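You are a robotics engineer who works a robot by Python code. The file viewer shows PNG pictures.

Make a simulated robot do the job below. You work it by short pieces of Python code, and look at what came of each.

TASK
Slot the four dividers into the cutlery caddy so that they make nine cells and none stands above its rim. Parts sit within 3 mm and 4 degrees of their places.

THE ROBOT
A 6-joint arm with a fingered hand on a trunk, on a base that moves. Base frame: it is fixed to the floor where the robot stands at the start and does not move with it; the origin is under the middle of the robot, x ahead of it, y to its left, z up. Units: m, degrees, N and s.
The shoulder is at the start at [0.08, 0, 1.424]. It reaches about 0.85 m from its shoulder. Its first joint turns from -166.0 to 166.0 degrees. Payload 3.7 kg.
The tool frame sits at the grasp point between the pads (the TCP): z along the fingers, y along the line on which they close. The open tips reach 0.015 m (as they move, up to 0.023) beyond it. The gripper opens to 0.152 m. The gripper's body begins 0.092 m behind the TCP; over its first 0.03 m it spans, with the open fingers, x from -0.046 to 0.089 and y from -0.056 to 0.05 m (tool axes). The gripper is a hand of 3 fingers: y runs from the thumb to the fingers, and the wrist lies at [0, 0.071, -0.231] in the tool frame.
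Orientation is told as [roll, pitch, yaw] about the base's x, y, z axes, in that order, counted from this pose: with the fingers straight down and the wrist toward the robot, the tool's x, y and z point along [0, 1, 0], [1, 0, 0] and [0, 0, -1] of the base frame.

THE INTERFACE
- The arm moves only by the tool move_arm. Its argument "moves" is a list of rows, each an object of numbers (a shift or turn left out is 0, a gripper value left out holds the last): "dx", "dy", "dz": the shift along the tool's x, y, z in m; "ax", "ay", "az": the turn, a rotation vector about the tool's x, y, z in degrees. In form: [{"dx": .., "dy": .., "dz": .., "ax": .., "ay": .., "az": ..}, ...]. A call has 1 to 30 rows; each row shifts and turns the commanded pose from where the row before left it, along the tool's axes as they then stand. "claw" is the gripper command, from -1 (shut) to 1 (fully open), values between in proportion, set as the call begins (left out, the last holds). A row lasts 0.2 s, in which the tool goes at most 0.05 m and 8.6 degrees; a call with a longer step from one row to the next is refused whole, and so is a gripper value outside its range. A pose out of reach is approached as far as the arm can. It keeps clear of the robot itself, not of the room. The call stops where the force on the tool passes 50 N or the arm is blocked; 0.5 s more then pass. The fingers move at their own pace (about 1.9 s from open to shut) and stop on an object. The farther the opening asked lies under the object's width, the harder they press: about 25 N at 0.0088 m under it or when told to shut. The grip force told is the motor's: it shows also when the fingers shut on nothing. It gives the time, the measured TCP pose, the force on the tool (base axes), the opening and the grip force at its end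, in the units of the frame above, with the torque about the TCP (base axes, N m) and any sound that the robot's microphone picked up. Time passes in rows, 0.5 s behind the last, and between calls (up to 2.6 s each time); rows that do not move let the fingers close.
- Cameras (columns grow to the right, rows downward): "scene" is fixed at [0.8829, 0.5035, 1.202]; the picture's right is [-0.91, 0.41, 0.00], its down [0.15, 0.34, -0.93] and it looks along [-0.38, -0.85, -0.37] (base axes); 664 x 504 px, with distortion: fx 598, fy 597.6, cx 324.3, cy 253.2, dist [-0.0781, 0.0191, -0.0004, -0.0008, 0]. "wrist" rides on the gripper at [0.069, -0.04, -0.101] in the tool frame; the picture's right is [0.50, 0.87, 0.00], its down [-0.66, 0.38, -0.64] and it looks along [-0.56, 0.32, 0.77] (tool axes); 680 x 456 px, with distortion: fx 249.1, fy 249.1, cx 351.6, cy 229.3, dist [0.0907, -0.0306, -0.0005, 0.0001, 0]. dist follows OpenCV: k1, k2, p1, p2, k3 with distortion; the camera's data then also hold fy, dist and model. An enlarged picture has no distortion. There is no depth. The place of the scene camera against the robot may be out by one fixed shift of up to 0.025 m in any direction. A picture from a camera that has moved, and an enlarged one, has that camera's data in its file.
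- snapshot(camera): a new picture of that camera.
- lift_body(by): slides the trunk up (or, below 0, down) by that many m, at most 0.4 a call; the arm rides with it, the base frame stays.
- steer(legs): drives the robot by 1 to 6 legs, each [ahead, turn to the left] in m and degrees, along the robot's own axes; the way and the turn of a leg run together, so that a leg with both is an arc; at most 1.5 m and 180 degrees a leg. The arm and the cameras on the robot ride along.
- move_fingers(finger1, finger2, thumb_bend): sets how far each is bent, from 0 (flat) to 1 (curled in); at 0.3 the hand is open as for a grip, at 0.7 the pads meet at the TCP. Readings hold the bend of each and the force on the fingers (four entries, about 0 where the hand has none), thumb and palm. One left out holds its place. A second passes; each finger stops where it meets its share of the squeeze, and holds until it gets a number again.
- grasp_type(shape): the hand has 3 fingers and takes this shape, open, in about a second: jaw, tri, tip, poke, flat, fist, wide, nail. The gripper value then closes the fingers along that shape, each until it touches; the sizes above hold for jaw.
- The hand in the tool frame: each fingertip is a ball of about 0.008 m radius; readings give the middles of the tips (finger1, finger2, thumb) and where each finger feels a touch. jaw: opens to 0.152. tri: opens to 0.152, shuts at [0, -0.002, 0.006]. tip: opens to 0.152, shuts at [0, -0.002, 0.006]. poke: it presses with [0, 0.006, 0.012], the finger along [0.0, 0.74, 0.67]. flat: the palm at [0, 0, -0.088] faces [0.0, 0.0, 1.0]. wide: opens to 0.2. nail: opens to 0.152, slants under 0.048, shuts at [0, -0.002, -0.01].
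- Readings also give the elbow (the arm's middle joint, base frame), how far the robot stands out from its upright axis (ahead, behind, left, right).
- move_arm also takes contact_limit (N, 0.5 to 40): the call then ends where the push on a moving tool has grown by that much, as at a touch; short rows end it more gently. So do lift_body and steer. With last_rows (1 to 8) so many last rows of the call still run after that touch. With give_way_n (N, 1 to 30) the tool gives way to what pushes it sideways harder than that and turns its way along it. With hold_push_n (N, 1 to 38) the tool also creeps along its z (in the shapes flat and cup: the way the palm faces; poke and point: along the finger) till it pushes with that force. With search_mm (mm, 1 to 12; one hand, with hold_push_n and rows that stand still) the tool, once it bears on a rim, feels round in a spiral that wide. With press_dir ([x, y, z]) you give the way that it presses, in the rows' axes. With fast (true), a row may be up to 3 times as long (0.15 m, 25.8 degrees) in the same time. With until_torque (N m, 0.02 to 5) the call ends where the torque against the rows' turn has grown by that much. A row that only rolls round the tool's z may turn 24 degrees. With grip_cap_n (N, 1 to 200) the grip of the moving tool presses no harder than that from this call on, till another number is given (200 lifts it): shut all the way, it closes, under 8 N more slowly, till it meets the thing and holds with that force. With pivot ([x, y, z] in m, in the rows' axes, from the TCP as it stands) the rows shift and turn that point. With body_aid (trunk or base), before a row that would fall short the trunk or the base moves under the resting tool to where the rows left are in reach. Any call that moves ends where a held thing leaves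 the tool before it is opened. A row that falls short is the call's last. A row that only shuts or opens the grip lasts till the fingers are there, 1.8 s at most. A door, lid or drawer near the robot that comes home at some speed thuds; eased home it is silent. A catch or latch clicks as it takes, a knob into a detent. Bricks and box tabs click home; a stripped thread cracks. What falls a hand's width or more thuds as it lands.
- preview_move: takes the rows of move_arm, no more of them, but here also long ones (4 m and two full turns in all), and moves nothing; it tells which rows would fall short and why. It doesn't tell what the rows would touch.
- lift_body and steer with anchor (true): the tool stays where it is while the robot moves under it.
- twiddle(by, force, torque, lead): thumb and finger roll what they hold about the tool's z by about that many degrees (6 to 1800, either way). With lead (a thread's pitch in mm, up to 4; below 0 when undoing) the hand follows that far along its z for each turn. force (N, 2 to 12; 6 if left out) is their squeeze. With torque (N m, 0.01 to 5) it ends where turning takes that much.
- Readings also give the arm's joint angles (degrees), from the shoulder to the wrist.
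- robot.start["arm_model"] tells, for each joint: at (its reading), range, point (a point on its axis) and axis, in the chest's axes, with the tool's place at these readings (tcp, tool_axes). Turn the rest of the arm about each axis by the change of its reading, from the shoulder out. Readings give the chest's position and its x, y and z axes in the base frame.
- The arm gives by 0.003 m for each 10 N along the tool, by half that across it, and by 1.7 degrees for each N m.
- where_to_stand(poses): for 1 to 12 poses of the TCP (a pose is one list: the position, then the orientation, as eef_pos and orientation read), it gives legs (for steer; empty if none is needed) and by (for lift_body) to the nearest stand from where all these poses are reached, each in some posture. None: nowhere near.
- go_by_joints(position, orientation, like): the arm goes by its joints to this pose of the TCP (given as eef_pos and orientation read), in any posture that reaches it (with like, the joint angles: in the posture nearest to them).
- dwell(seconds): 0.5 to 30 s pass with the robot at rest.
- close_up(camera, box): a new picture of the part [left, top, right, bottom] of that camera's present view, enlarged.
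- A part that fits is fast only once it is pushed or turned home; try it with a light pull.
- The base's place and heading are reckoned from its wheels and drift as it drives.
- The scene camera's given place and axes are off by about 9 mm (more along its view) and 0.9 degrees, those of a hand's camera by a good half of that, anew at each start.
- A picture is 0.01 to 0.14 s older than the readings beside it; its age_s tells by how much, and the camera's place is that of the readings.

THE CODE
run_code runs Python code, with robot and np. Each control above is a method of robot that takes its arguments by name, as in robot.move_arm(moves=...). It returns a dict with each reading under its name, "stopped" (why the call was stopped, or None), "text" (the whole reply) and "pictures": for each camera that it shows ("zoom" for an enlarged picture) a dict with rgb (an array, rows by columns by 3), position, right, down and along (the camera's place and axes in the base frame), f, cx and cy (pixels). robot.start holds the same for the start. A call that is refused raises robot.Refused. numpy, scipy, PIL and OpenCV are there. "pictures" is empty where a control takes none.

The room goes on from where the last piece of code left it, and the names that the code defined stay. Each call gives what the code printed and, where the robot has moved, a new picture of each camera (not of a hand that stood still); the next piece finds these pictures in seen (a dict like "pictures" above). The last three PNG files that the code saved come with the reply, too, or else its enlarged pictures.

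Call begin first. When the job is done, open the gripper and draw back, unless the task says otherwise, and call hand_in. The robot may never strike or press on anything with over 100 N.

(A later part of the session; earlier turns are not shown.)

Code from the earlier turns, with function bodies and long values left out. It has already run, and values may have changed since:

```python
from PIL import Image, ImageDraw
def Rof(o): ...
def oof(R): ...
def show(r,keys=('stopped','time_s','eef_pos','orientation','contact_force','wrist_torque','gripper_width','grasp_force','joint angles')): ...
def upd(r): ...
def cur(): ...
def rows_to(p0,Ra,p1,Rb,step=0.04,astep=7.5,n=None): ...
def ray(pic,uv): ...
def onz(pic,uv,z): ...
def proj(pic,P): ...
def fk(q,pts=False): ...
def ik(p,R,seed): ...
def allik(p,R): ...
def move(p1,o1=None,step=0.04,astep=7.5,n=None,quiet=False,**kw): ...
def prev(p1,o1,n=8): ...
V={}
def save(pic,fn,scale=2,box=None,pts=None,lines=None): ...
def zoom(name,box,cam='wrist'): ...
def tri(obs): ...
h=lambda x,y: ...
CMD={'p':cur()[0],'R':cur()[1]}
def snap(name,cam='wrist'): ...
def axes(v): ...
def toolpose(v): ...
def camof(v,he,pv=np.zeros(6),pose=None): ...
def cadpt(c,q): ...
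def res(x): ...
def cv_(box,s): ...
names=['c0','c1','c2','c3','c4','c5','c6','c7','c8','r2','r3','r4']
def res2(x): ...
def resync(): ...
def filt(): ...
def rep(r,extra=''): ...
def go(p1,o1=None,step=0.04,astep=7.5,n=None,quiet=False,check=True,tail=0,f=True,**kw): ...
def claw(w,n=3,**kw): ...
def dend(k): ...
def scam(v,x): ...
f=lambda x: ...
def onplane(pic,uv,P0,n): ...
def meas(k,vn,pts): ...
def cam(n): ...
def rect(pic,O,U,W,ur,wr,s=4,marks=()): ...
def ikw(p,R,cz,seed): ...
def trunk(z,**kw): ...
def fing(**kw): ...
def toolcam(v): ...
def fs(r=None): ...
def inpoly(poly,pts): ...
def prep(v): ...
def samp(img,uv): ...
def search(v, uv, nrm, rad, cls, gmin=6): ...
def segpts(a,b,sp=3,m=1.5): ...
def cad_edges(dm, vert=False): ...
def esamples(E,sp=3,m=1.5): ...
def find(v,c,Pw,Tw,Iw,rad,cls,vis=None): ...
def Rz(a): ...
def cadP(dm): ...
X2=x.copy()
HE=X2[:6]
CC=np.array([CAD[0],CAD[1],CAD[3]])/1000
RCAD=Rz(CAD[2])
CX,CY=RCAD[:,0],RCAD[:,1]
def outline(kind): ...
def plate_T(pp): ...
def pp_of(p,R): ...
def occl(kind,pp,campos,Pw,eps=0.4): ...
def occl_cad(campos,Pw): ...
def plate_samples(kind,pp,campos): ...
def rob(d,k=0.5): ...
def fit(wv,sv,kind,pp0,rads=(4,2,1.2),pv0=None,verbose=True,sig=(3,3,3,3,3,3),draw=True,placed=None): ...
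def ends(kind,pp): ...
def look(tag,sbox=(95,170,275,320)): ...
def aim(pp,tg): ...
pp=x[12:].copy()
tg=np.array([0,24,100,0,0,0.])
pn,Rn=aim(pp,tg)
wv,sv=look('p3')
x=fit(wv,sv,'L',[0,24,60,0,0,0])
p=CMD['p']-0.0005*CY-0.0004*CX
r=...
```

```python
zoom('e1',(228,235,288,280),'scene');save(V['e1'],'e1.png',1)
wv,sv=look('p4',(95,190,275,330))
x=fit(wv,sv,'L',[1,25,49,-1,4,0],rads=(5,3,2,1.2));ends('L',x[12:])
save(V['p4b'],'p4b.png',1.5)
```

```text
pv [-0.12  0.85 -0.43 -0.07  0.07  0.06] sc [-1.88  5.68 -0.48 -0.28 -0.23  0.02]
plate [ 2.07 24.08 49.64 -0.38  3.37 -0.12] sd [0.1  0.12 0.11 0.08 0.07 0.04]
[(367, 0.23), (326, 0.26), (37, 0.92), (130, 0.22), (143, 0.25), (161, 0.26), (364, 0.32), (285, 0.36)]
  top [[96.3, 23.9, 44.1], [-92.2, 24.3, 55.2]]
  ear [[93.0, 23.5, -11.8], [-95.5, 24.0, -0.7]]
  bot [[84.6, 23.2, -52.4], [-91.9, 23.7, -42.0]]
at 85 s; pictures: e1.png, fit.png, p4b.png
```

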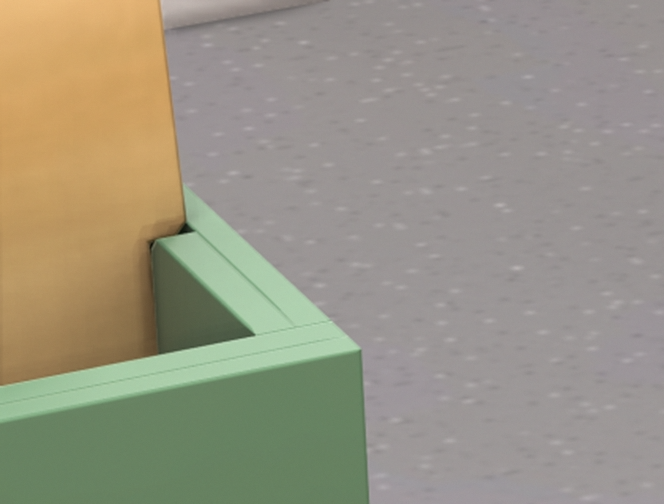

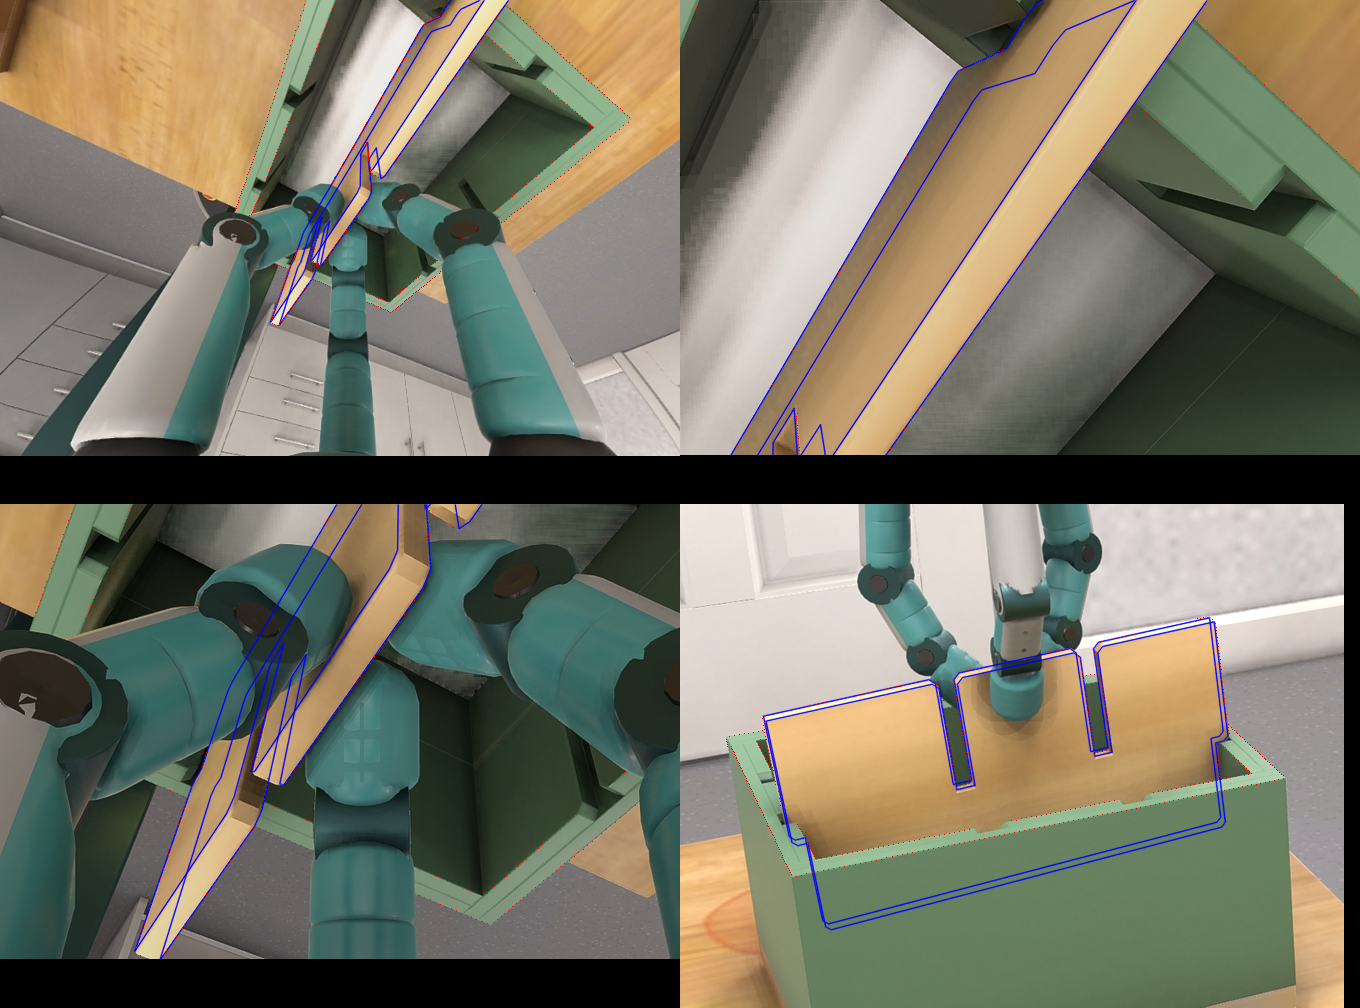

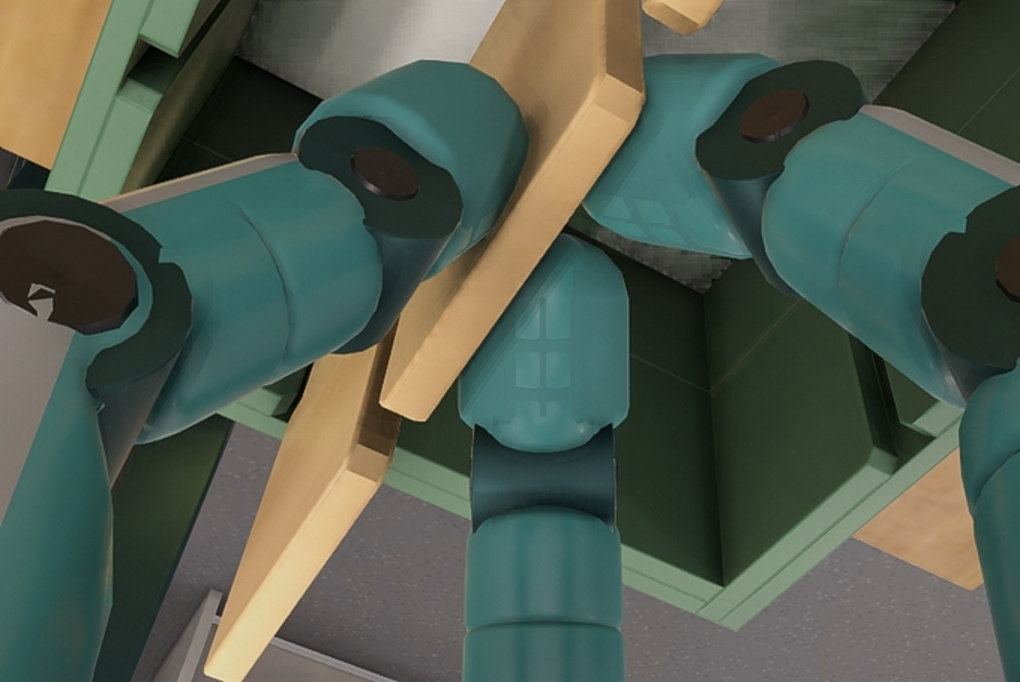

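```python
PV={n:X2[38:].reshape(-1,6)[i] for i,n in enumerate(names)}
x4=x.copy()
UZ=np.array([0,0,1.])
ims=[]
for n in ('c0','c1','c2','c3','c4','c5','c6','c7'):
    im=rect(cam(n),CC-CX*0.09055,CY,UZ,(-40,40),(-30,5),8,[[(y,-30),(y,5)] for y in (-24,24)])
    ims.append(im)
Image.fromarray(np.vstack([np.hstack(ims[i:i+2]) for i in range(0,8,2)])).save('gr.png')
zoom('e2',(255,225,345,285));c=camof(V['e2'],HE,x4[:6])
im=Image.fromarray(V['e2']['rgb'].astype(np.uint8));d=ImageDraw.Draw(im)
for yy in (24-3.85,24+3.85,24-6.3,24+6.3):
    d.line([tuple(u) for u in proj(c,CC+np.array([(-96.5,yy,0),(-90.5,yy,0),(-90.5,yy,-20 if abs(yy-24)<4 else 0)])@RCAD.T/1000)],fill=(255,0,255))
im.save('e2.png')
```

```text
at 85 s; pictures: gr.png, e2.png
```

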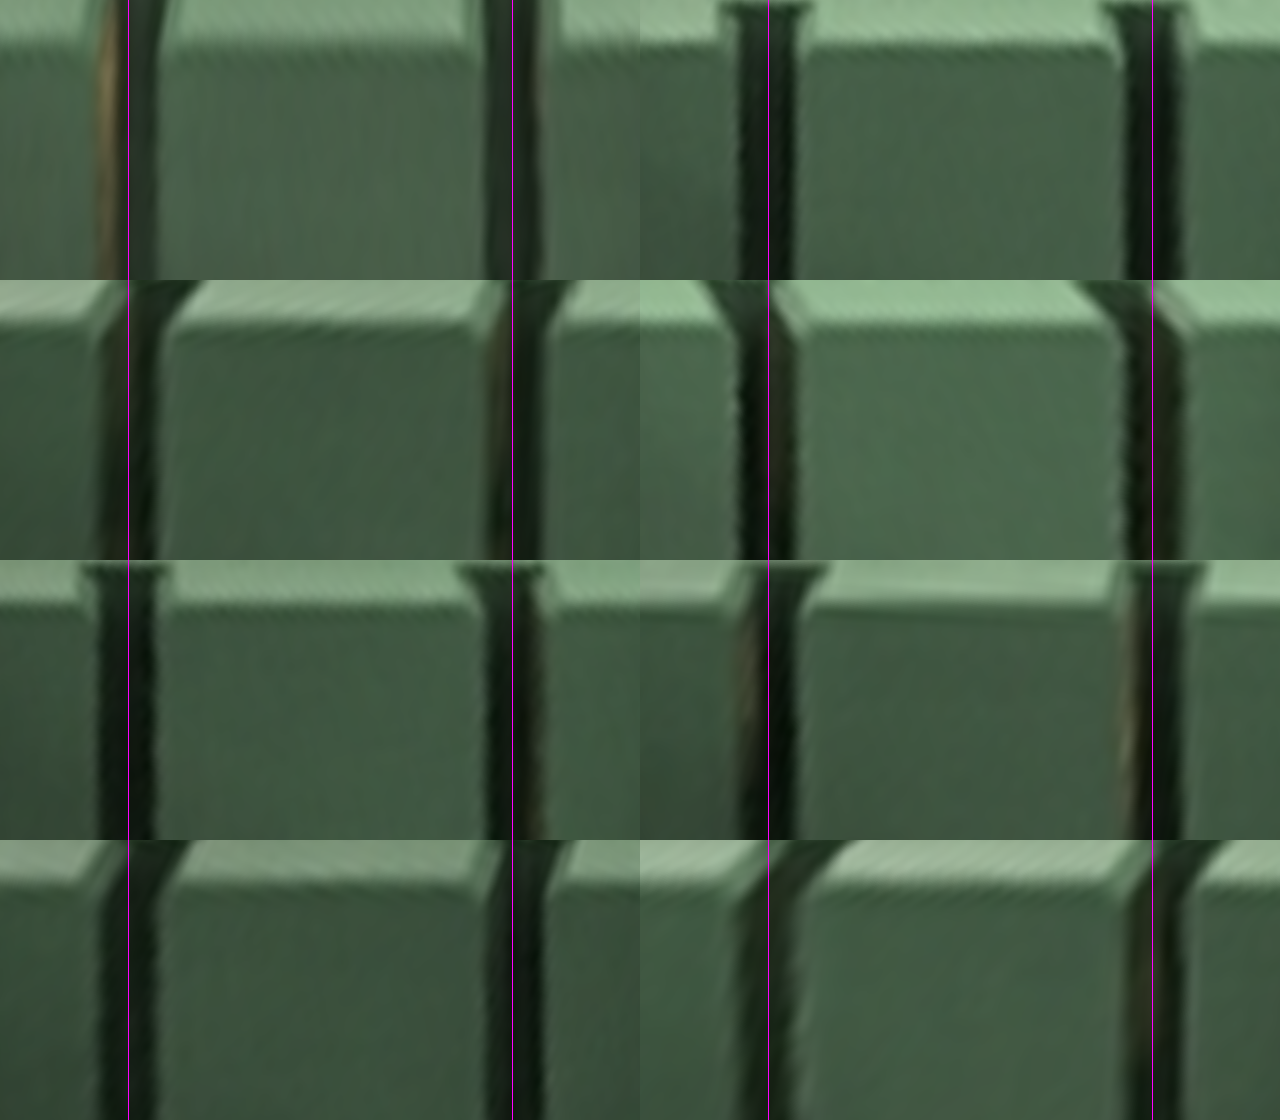

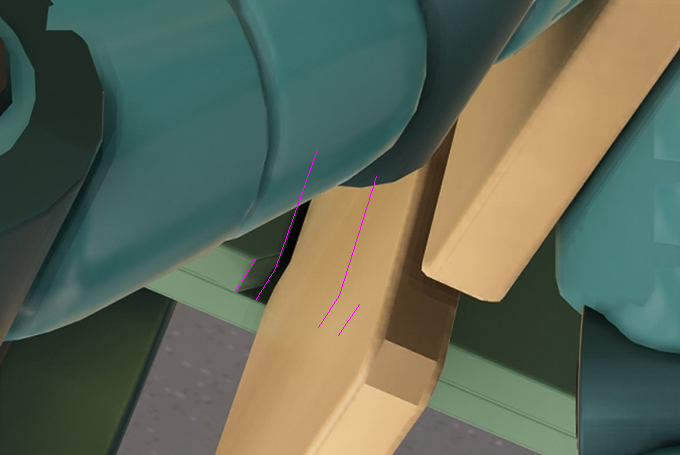

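```python
def cf(P): return ((P-CC)@RCAD*1000).round(2)
for xx in (-93,-94.5,-96):
    print(xx,cf(onplane(c,[(290,262),(256,323),(217,454)],CC+CX*xx/1000,CX)).tolist())
for zz in (0,-1,-2.4):
    print(zz,cf(onz(c,[(290,262),(256,323),(255,259),(237,292),(276,252),(262,285)],CC[2]+zz/1000)).tolist())
p,R=plate_T(x4[12:]);ol=outline('L')
im=Image.fromarray(V['e2']['rgb'].astype(np.uint8)).resize((1360,912),Image.BICUBIC);d=ImageDraw.Draw(im)
for yy in (3,):
    d.line([tuple(u*2+.5) for u in proj(c,p+np.array([(a,yy,b) for a,b in np.vstack([ol,ol[:1]])])@R.T/1000)],fill=(0,0,255))
im.save('e2.png')
```

```text
-93 [[-93.0, 26.18, -4.07], [-93.0, 27.51, 6.14], [-93.0, 26.85, 24.04]]
-94.5 [[-94.5, 25.94, -5.5], [-94.5, 27.29, 4.81], [-94.5, 26.62, 22.87]]
-96 [[-96.0, 25.7, -6.93], [-96.0, 27.06, 3.47], [-96.0, 26.38, 21.71]]
0 [[-88.73, 26.86, 0.0], [-99.9, 26.47, 0.0], [-90.47, 30.32, 0.0], [-96.43, 30.13, 0.0], [-88.16, 28.75, 0.0], [-93.82, 28.16, 0.0]]
-1 [[-89.78, 26.69, -1.0], [-101.03, 26.3, -1.0], [-91.53, 30.18, -1.0], [-97.53, 29.98, -1.0], [-89.21, 28.6, -1.0], [-94.9, 28.0, -1.0]]
-2.4 [[-91.25, 26.46, -2.4], [-102.6, 26.06, -2.4], [-93.01, 29.97, -2.4], [-99.07, 29.78, -2.4], [-90.67, 28.38, -2.4], [-96.42, 27.78, -2.4]]
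at 85 s; pictures: e2.png
```

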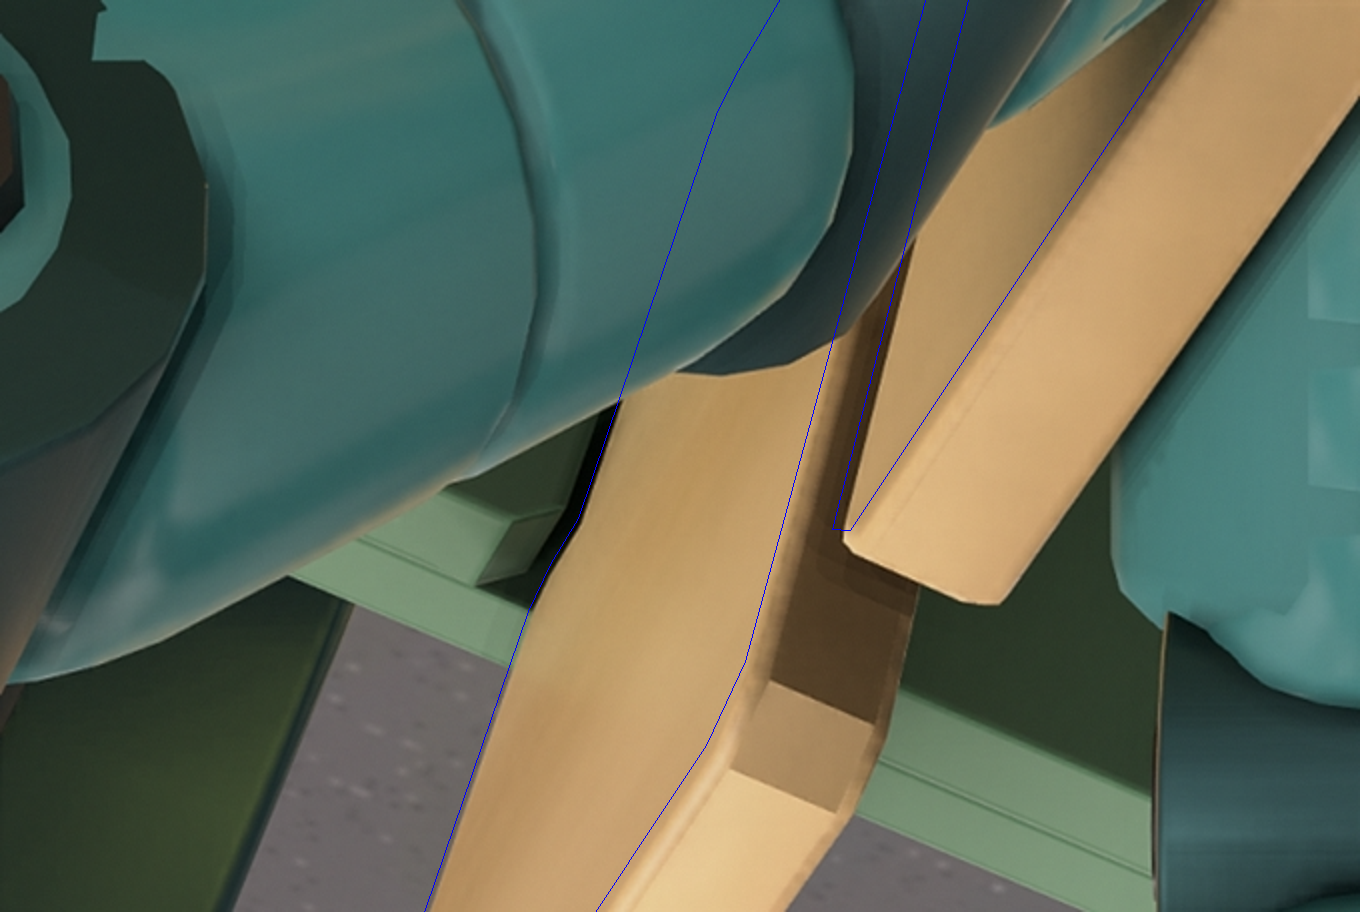

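```python
pp=x4[12:].copy()
tg=np.array([0.3,24.2,50,0,0,0.]);pn,Rn=aim(pp,tg);print(pn,oof(Rn))
r=go(pn,Rn,n=8,contact_limit=3.0,f=False,tail=2);fs()
wv,sv=look('p5',(95,190,275,330))
x=fit(wv,sv,'L',[0.3,24,51,0,1,0],rads=(5,3,2,1.2));ends('L',x[12:])
```

```text
[ 0.73005094 -0.33838179  0.90989014] [  3.38098379   4.86657235 -86.19762991]
t 87.8 stopped in row 10: the force on the tool changed by as much as was asked; the commanded pose now lies on the row's line, as far along as the tool got pos [0.7297, -0.3393, 0.9108] [3.6, 4.7, -86.3] d [-0.4 -0.9  0.9] [-0.15 -0.23 -0.12] F [1.2, -0.5, -0.5] T [0.01, 0.01, 0.01] w 0.0058 11.0
  tips [[0.0112, 0.0052, 0.0078], [-0.0105, 0.0065, 0.0054], [-0.0005, -0.01, 0.0087]] [5.0, 6.0, 0.0, 0.1, 11.1, 0.0] [[0.0114, 0.0004, 0.0072], [-0.0117, 0.0004, 0.0074], [0.0, -0.006, 0.0081]] [3.72, 0.15, 1.01]
pv [ 0.43 -0.14  0.04 -0.06  0.08  0.07] sc [-2.08  5.79 -0.49 -0.29 -0.24  0.03]
plate [ 1.15 23.78 51.3  -0.14  2.61 -0.16] sd [0.1  0.13 0.11 0.09 0.07 0.04]
[(362, 0.23), (346, 0.27), (48, 1.0), (137, 0.22), (141, 0.26), (156, 0.26), (365, 0.32), (290, 0.39)]
  top [[95.5, 23.5, 47.0], [-93.2, 24.1, 55.6]]
  ear [[92.9, 23.4, -8.9], [-95.7, 23.9, -0.3]]
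  bot [[85.0, 23.3, -49.6], [-91.6, 23.8, -41.6]]
at 88 s; pictures: scene, wrist, fit.png
```

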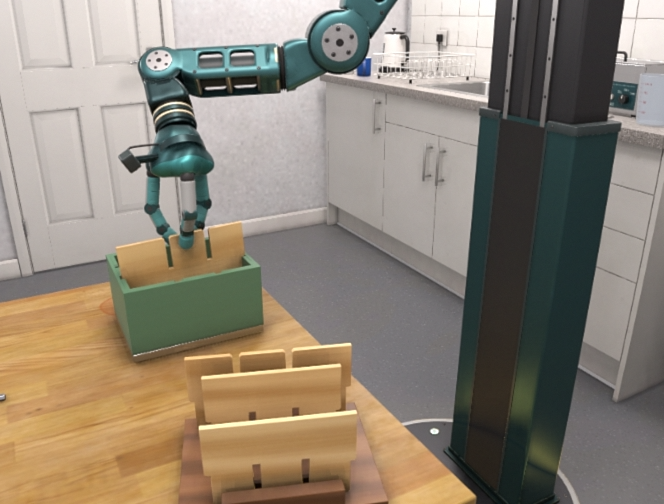

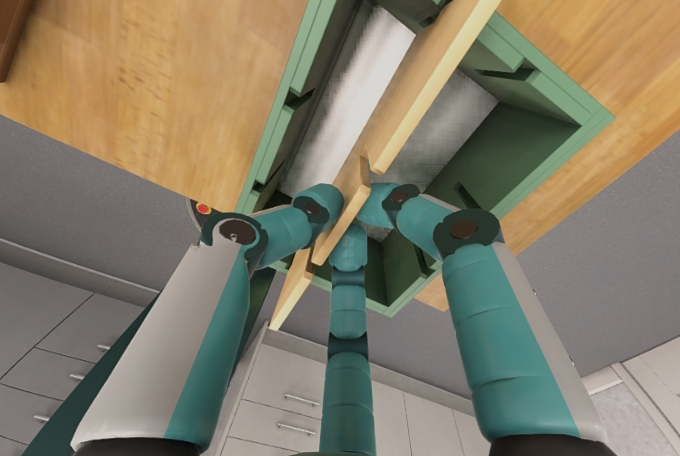

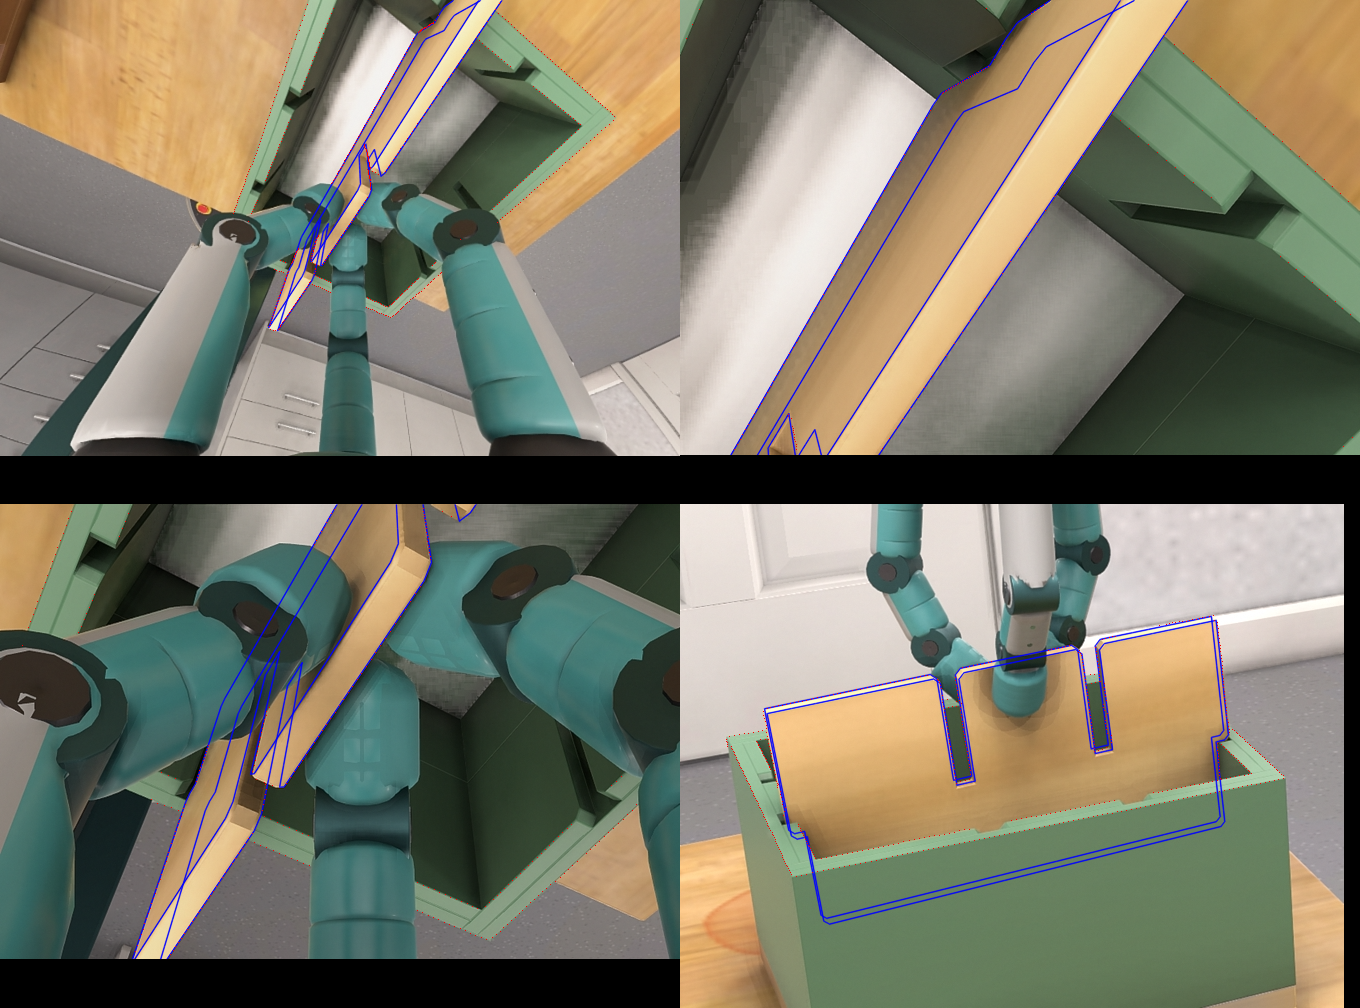

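```python
r=go(CMD['p']+0.0018*CX+0.0003*CY,n=2,f=False,tail=4);fs()
wv,sv=look('p6',(95,190,275,330))
x=fit(wv,sv,'L',x[12:]+[1.5,0,0,0,0,0],rads=(3,2,1.2));ends('L',x[12:])
zoom('e2',(255,225,345,285));save(V['e2'],'e2.png',1)
```

```text
t 89.1 None pos [0.7303, -0.3386, 0.91] [3.7, 4.7, -86.3] d [-1.2  0.3 -0.8] [ 0.01 -0.1  -0.01] F [-0.9, 0.9, -1.4] T [0.01, -0.01, -0.02] w 0.0057 11.3
  tips [[0.0108, 0.0064, 0.0057], [-0.0105, 0.0065, 0.0054], [-0.0005, -0.01, 0.0087]] [5.5, 5.3, 0.0, 0.0, 11.0, 0.0] [[0.0109, 0.0002, 0.0068], [-0.0108, 0.0004, 0.0067], [0.0, -0.0058, 0.0078]] [-0.09, 0.12, -0.8]
pv [ 0.52  0.46 -0.64  0.07  0.12 -0.05] sc [-1.77  5.83 -0.6  -0.29 -0.22  0.02]
plate [ 1.67 23.41 50.78  0.08  0.44 -0.04] sd [0.1  0.13 0.11 0.09 0.07 0.04]
[(363, 0.23), (324, 0.26), (50, 0.85), (133, 0.22), (143, 0.32), (158, 0.26), (365, 0.33), (305, 0.41)]
  top [[96.1, 23.3, 50.1], [-92.7, 23.5, 51.5]]
  ear [[95.6, 23.4, -5.9], [-93.2, 23.6, -4.5]]
  bot [[89.3, 23.5, -46.9], [-87.5, 23.6, -45.5]]
at 89 s; pictures: scene, wrist, fit.png, e2.png
```

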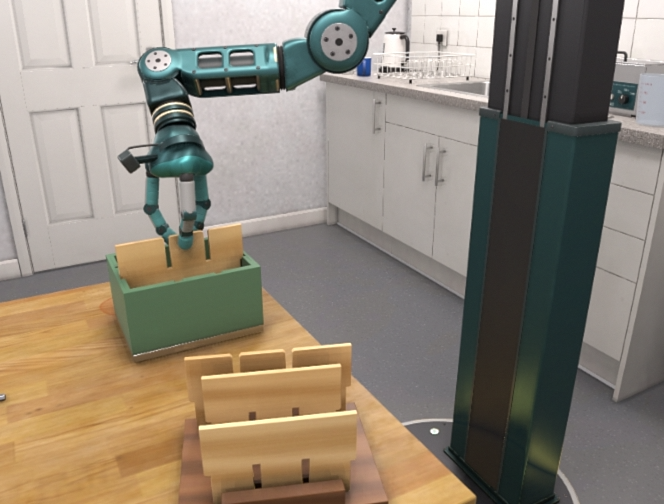

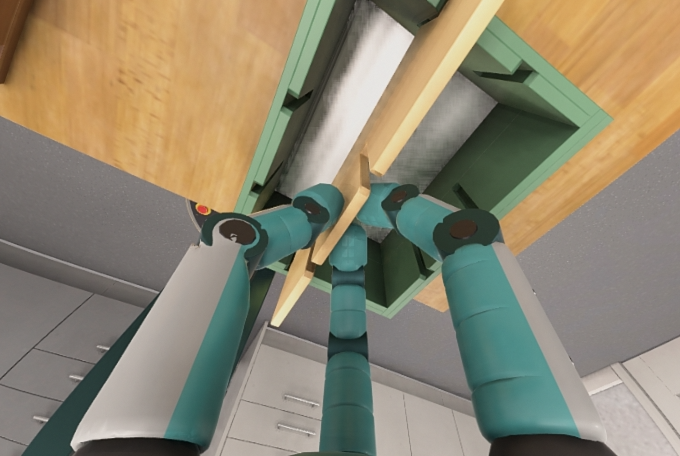

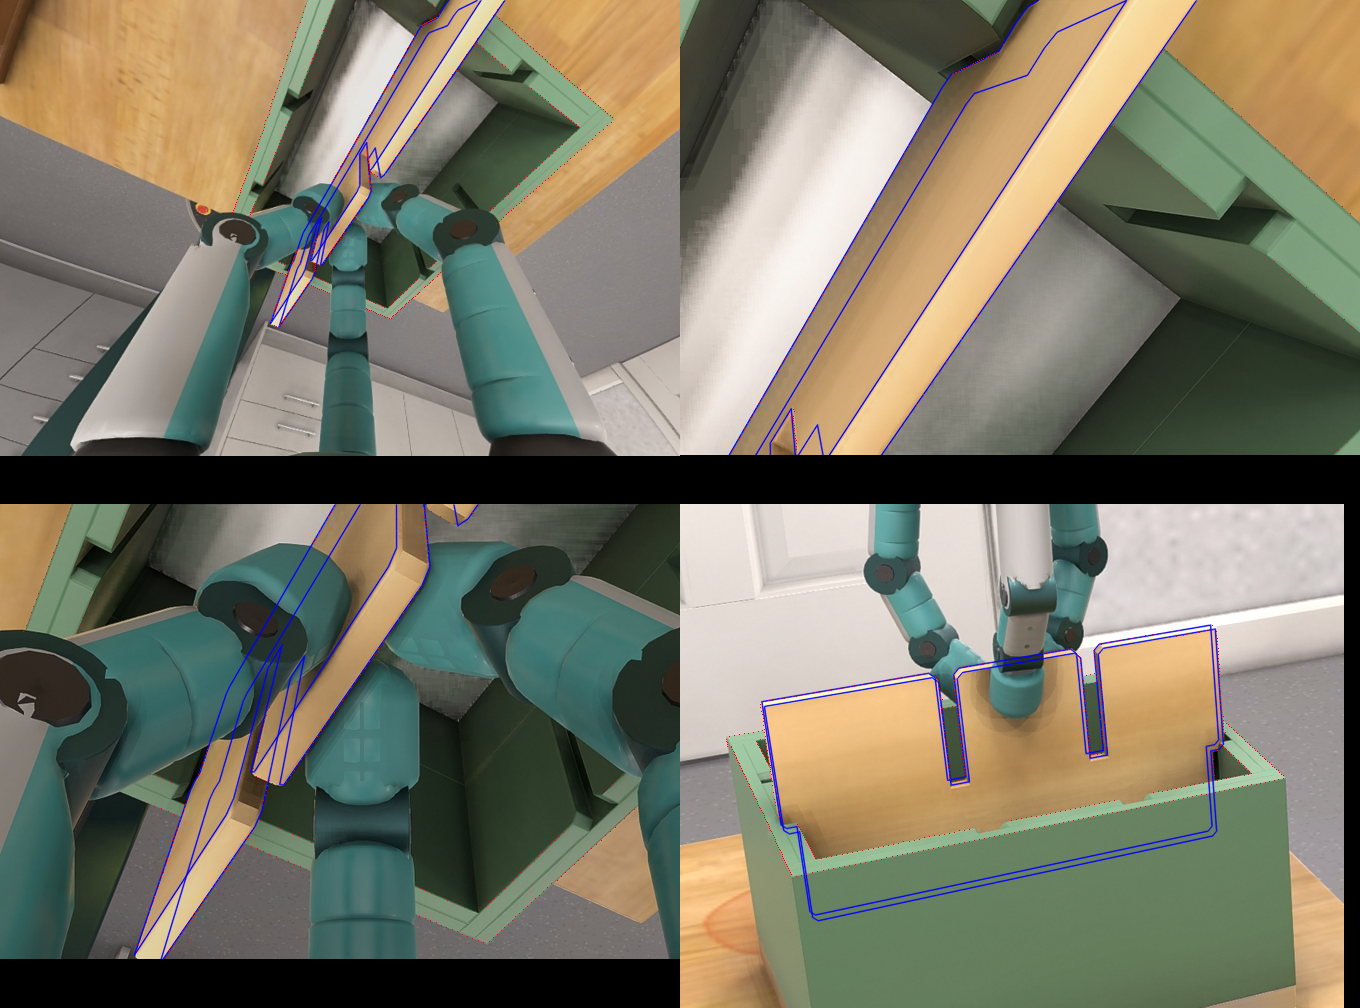

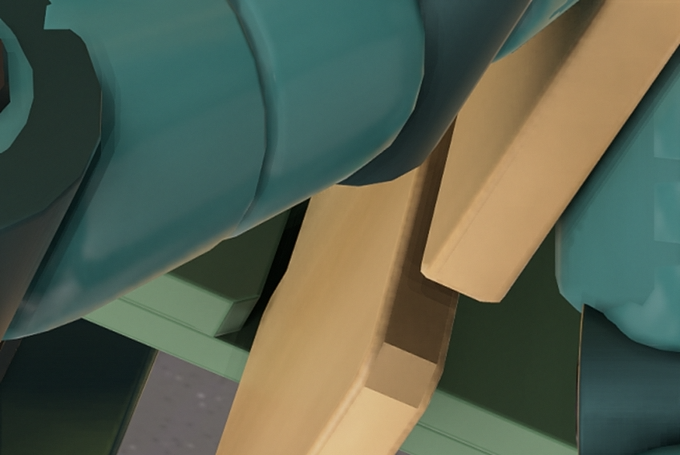

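```python
go(CMD['p']-0.0012*CX+0.0005*CY-[0,0,0.002],n=2,f=False,contact_limit=3.0)
r=go(CMD['p']-[0,0,0.022],step=0.002,contact_limit=3.0,f=False,tail=2);fs()
wv,sv=look('p7',(95,190,275,330))
x=fit(wv,sv,'L',[0.4,24,(cur()[0][2]-0.9100)*1000+50.8,0,0.4,0],rads=(4,2,1.2));ends('L',x[12:])
```

```text
t 89.8 None pos [0.7299, -0.3385, 0.9094] [3.7, 4.7, -86.3] d [-0.4 -0.   0.6] [ 0.01 -0.1  -0.01] F [-0.2, 0.5, -0.6] T [-0.02, 0.01, -0.01] w 0.0057 10.8
t 92.6 None pos [0.7289, -0.3381, 0.8868] [3.7, 4.7, -86.3] d [-1.4  0.4  0. ] [ 0.01 -0.1  -0.01] F [0.7, -0.6, -0.5] T [0.02, 0.02, 0.02] w 0.0057 11.3
  tips [[0.0108, 0.0064, 0.0057], [-0.0105, 0.0065, 0.0054], [0.0005, -0.0106, 0.0093]] [5.5, 5.3, 0.0, 0.0, 10.9, 0.0] [[0.0109, -0.0006, 0.007], [-0.0108, -0.0005, 0.0068], [-0.0001, -0.0056, 0.0083]] [0.29, 0.46, -1.29]
pv [ 0.19  0.62 -0.57 -0.01  0.09 -0.07] sc [-1.54  6.68 -0.53 -0.32 -0.26 -0.01]
plate [ 0.54 23.56 26.85 -0.14  0.42 -0.07] sd [0.09 0.09 0.09 0.08 0.06 0.04]
[(367, 0.22), (327, 0.25), (25, 1.31), (127, 0.24), (102, 0.42), (160, 0.23), (483, 0.17), (254, 0.29)]
  top [[94.9, 23.4, 26.2], [-93.9, 23.7, 27.5]]
  ear [[94.5, 23.3, -29.8], [-94.3, 23.5, -28.5]]
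  bot [[88.2, 23.2, -70.8], [-88.6, 23.4, -69.5]]
at 93 s; pictures: scene, wrist, fit.png
```

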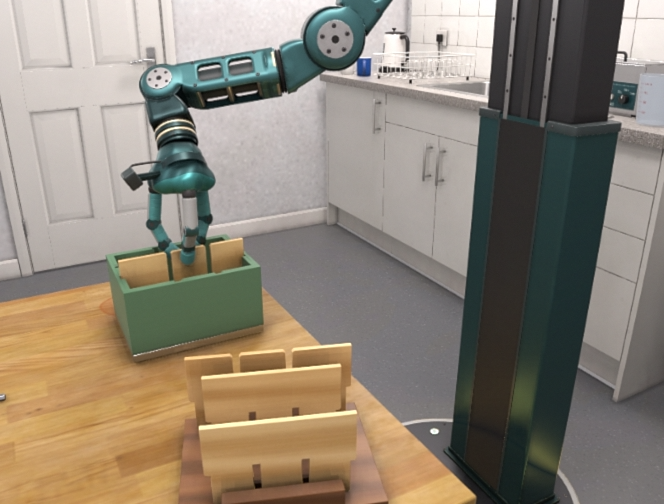

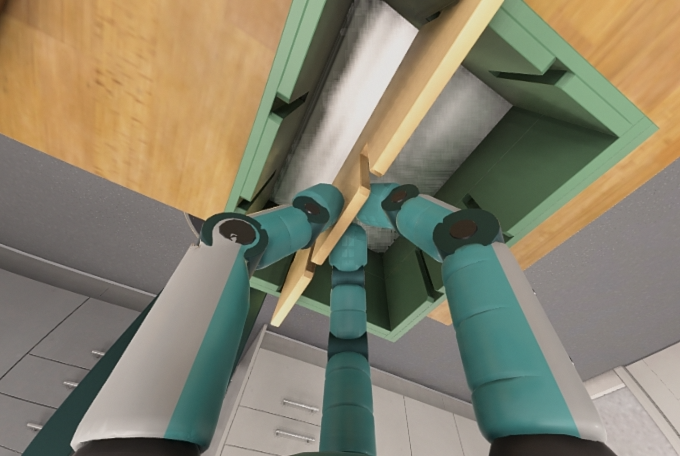

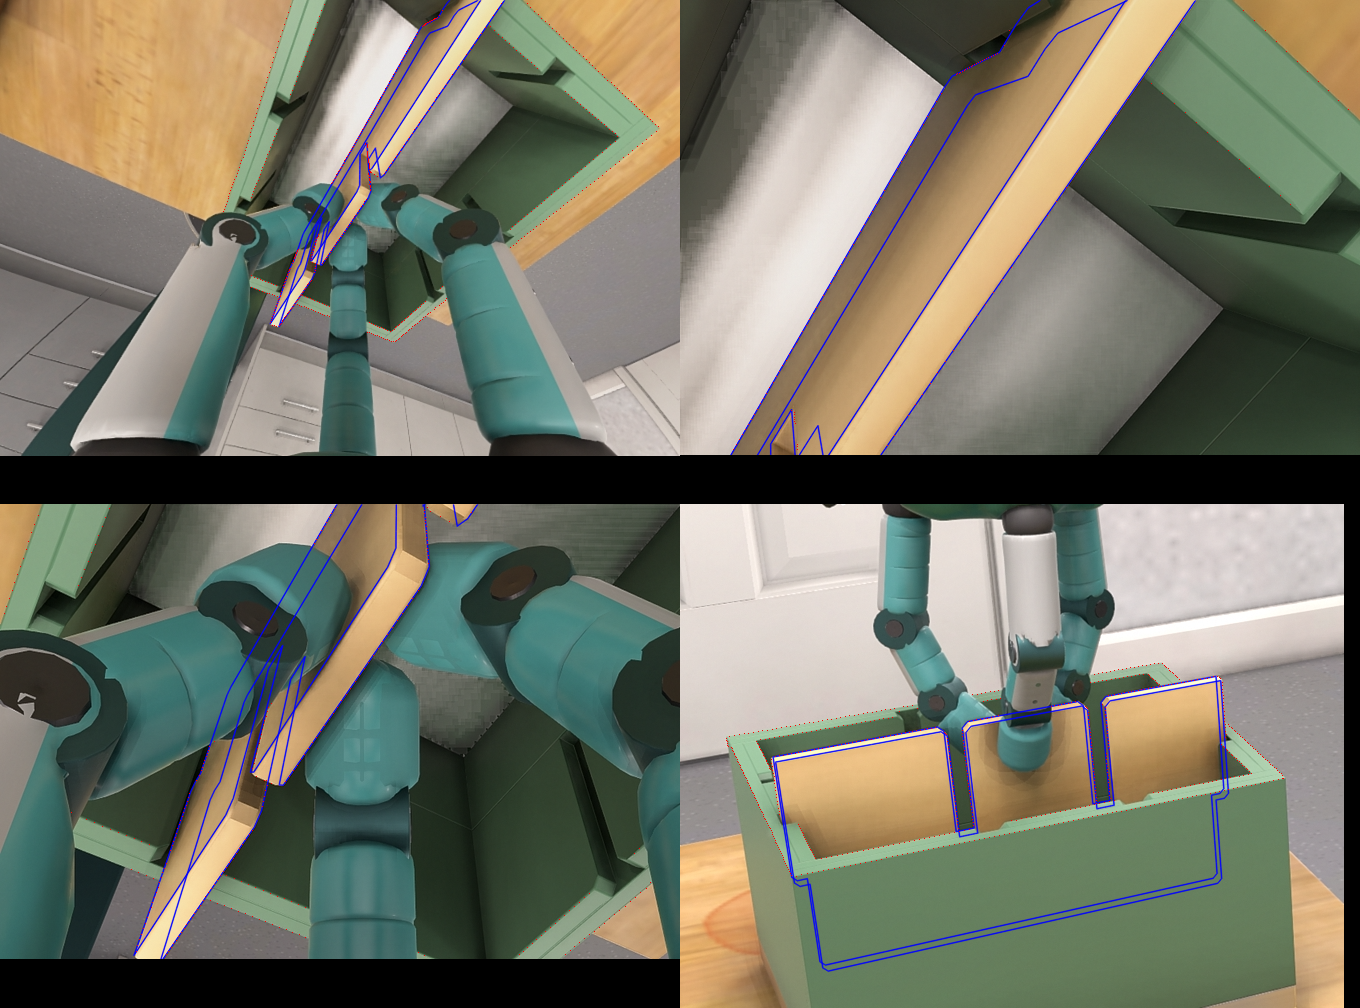

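```python
go(CMD['p']-0.0003*CX+0.0003*CY-[0,0,0.002],n=1,f=False,contact_limit=3.0)
r=go(CMD['p']-[0,0,0.032],step=0.002,contact_limit=3.0,f=False,tail=2);fs()
wv,sv=look('p8',(95,190,275,330))
x=fit(wv,sv,'L',[0.4,24,(cur()[0][2]-0.8868)*1000+26.85,0,0.4,0],rads=(4,2,1.2));ends('L',x[12:])
```

```text
t 93.2 None pos [0.7293, -0.3382, 0.884] [3.6, 4.8, -86.3] d [-0.6 -0.  -0.8] [ 0.1   0.01 -0.  ] F [0.4, 0.2, 0.2] T [-0.02, -0.01, -0.04] w 0.0057 10.5
t 96.7 stopped in row 15: the force on the tool changed by as much as was asked; the commanded pose now lies on the row's line, as far along as the tool got pos [0.7309, -0.3381, 0.8589] [3.7, 4.8, -86.3] d [1.  0.1 6.1] [ 0.11 -0.09 -0.01] F [0.8, 0.0, -0.1] T [-0.01, -0.01, -0.03] w 0.0059 11.3
  tips [[0.0108, 0.0064, 0.0057], [-0.0105, 0.0065, 0.0054], [0.0005, -0.0106, 0.0093]] [5.9, 5.1, 0.0, 0.0, 11.1, 0.0] [[0.0113, 0.0, 0.0072], [-0.0114, -0.0004, 0.0071], [-0.0004, -0.0062, 0.0083]] None
pv [ 0.44  0.56 -0.48  0.07  0.04  0.02] sc [-1.5   7.22  0.23 -0.29 -0.29 -0.02]
plate [ 1.23 23.51 -1.01 -0.12 -0.04 -0.01] sd [0.08 0.08 0.09 0.08 0.06 0.04]
[(329, 0.21), (324, 0.24), (10, 0.19), (133, 0.25), (18, 2.09), (161, 0.2), (548, 0.15), (140, 0.14)]
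  top [[95.6, 23.5, -0.9], [-93.2, 23.5, -1.1]]
  ear [[95.7, 23.4, -56.9], [-93.1, 23.4, -57.1]]
  bot [[89.7, 23.3, -97.9], [-87.1, 23.3, -98.1]]
at 97 s; pictures: scene, wrist, fit.png
```

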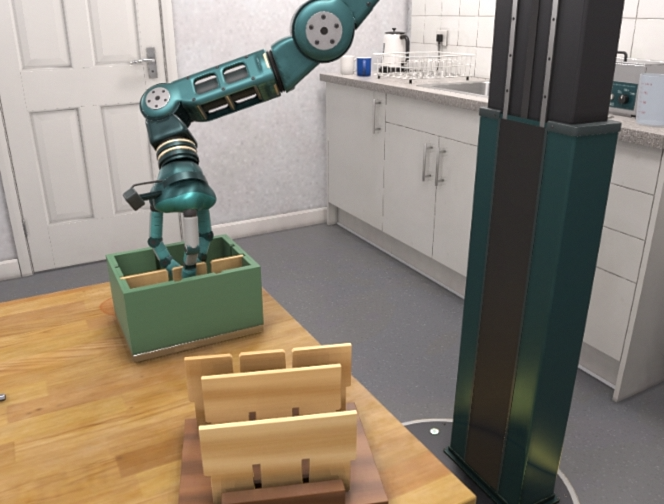

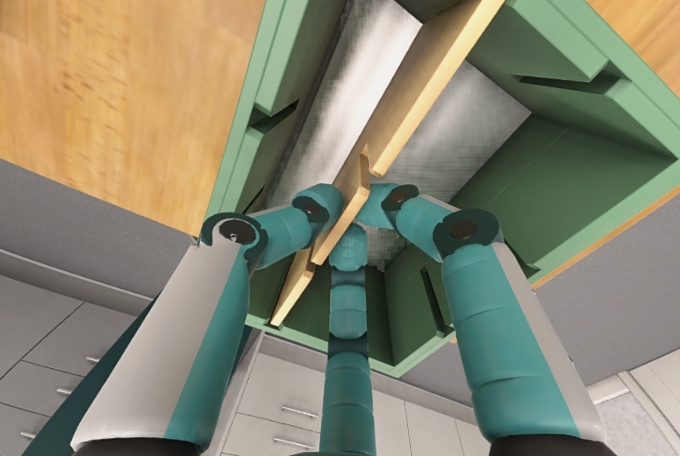

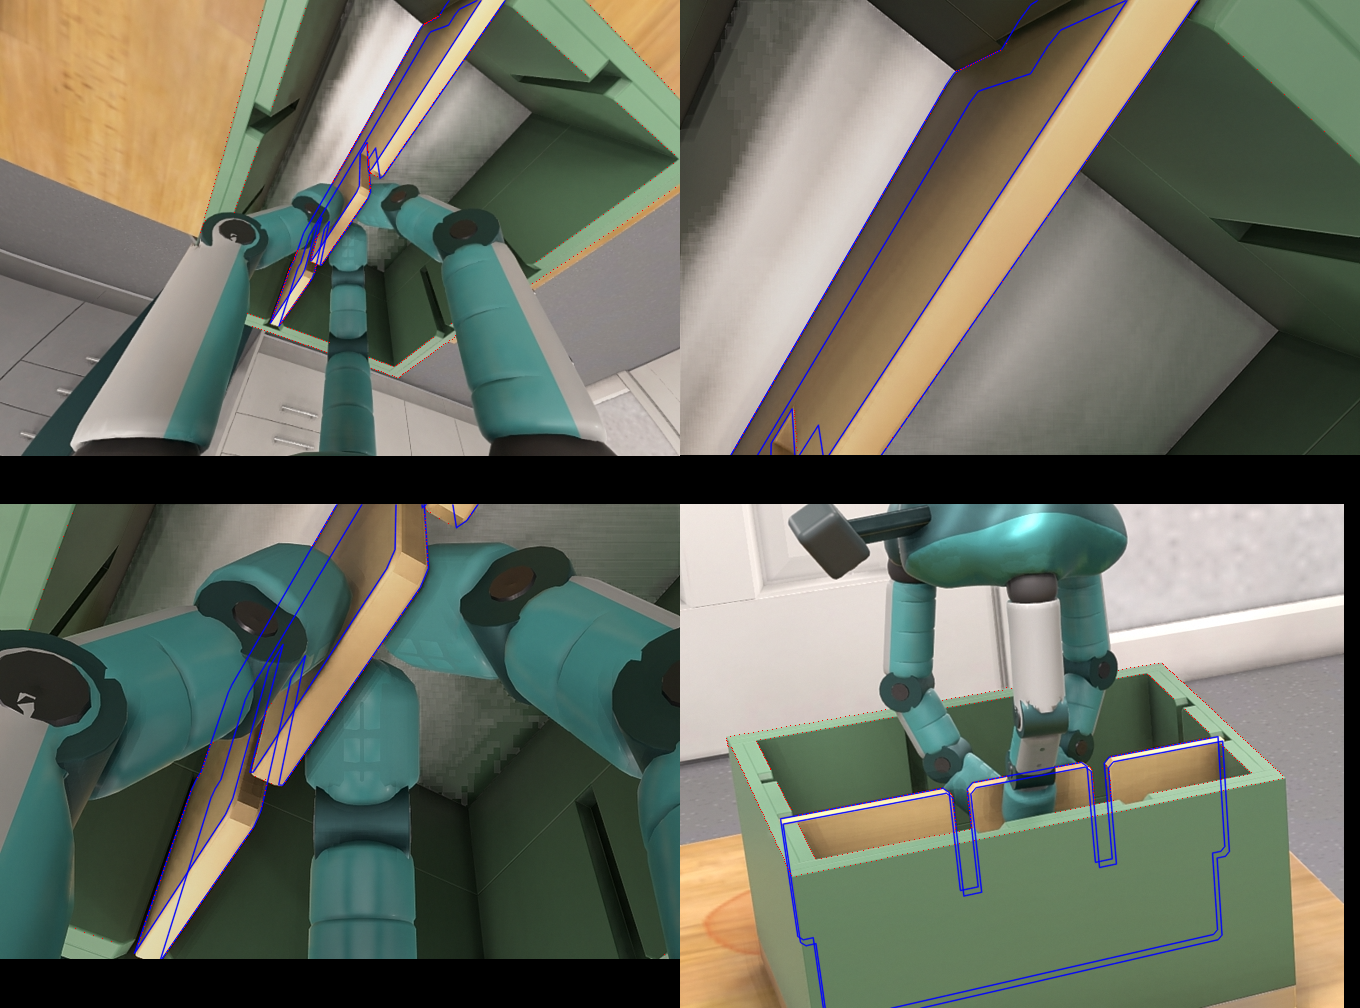

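```python
go(CMD['p']-0.0011*CX+0.0004*CY,n=2,f=False,tail=2)
wv,sv=look('p9',(95,190,275,330))
x=fit(wv,sv,'L',[0.2,23.8,-1,0,0,0],rads=(2,1.2),draw=False)
ims=[]
for n in ('c1','c3','c4'):
    ims.append(rect(cam(n),CC+CY*0.0705,CX,UZ,(-55,40),(-25,5),7,[[(y,-25),(y,5)] for y in (-38,22)]))
for n in ('c1','c2','c7'):
    ims.append(rect(cam(n),CC-CY*0.0705,CX,UZ,(-55,40),(-25,5),7,[[(y,-25),(y,5)] for y in (-38,22)]))
Image.fromarray(np.vstack([np.hstack([ims[i],ims[i+3]]) for i in range(3)])).save('gr.png')
```

```text
t 97.5 None pos [0.7298, -0.3388, 0.859] [3.7, 4.7, -86.3] d [ 0.  -1.   0.1] [-0.1  -0.01 -0.  ] F [0.0, 0.2, 0.9] T [-0.02, -0.01, -0.03] w 0.0059 11.7
pv [ 0.95  0.59 -1.92 -0.18  0.18 -0.06] sc [-1.54  7.17  0.05 -0.3  -0.28 -0.02]
plate [ 0.39 24.08 -1.   -0.72  0.01 -0.01] sd [0.09 0.09 0.09 0.12 0.08 0.05]
[(178, 0.4), (321, 0.23), (9, 0.21), (137, 0.24), (12, 0.87), (157, 0.24), (548, 0.15), (139, 0.13)]
at 98 s; pictures: scene, wrist, gr.png
```

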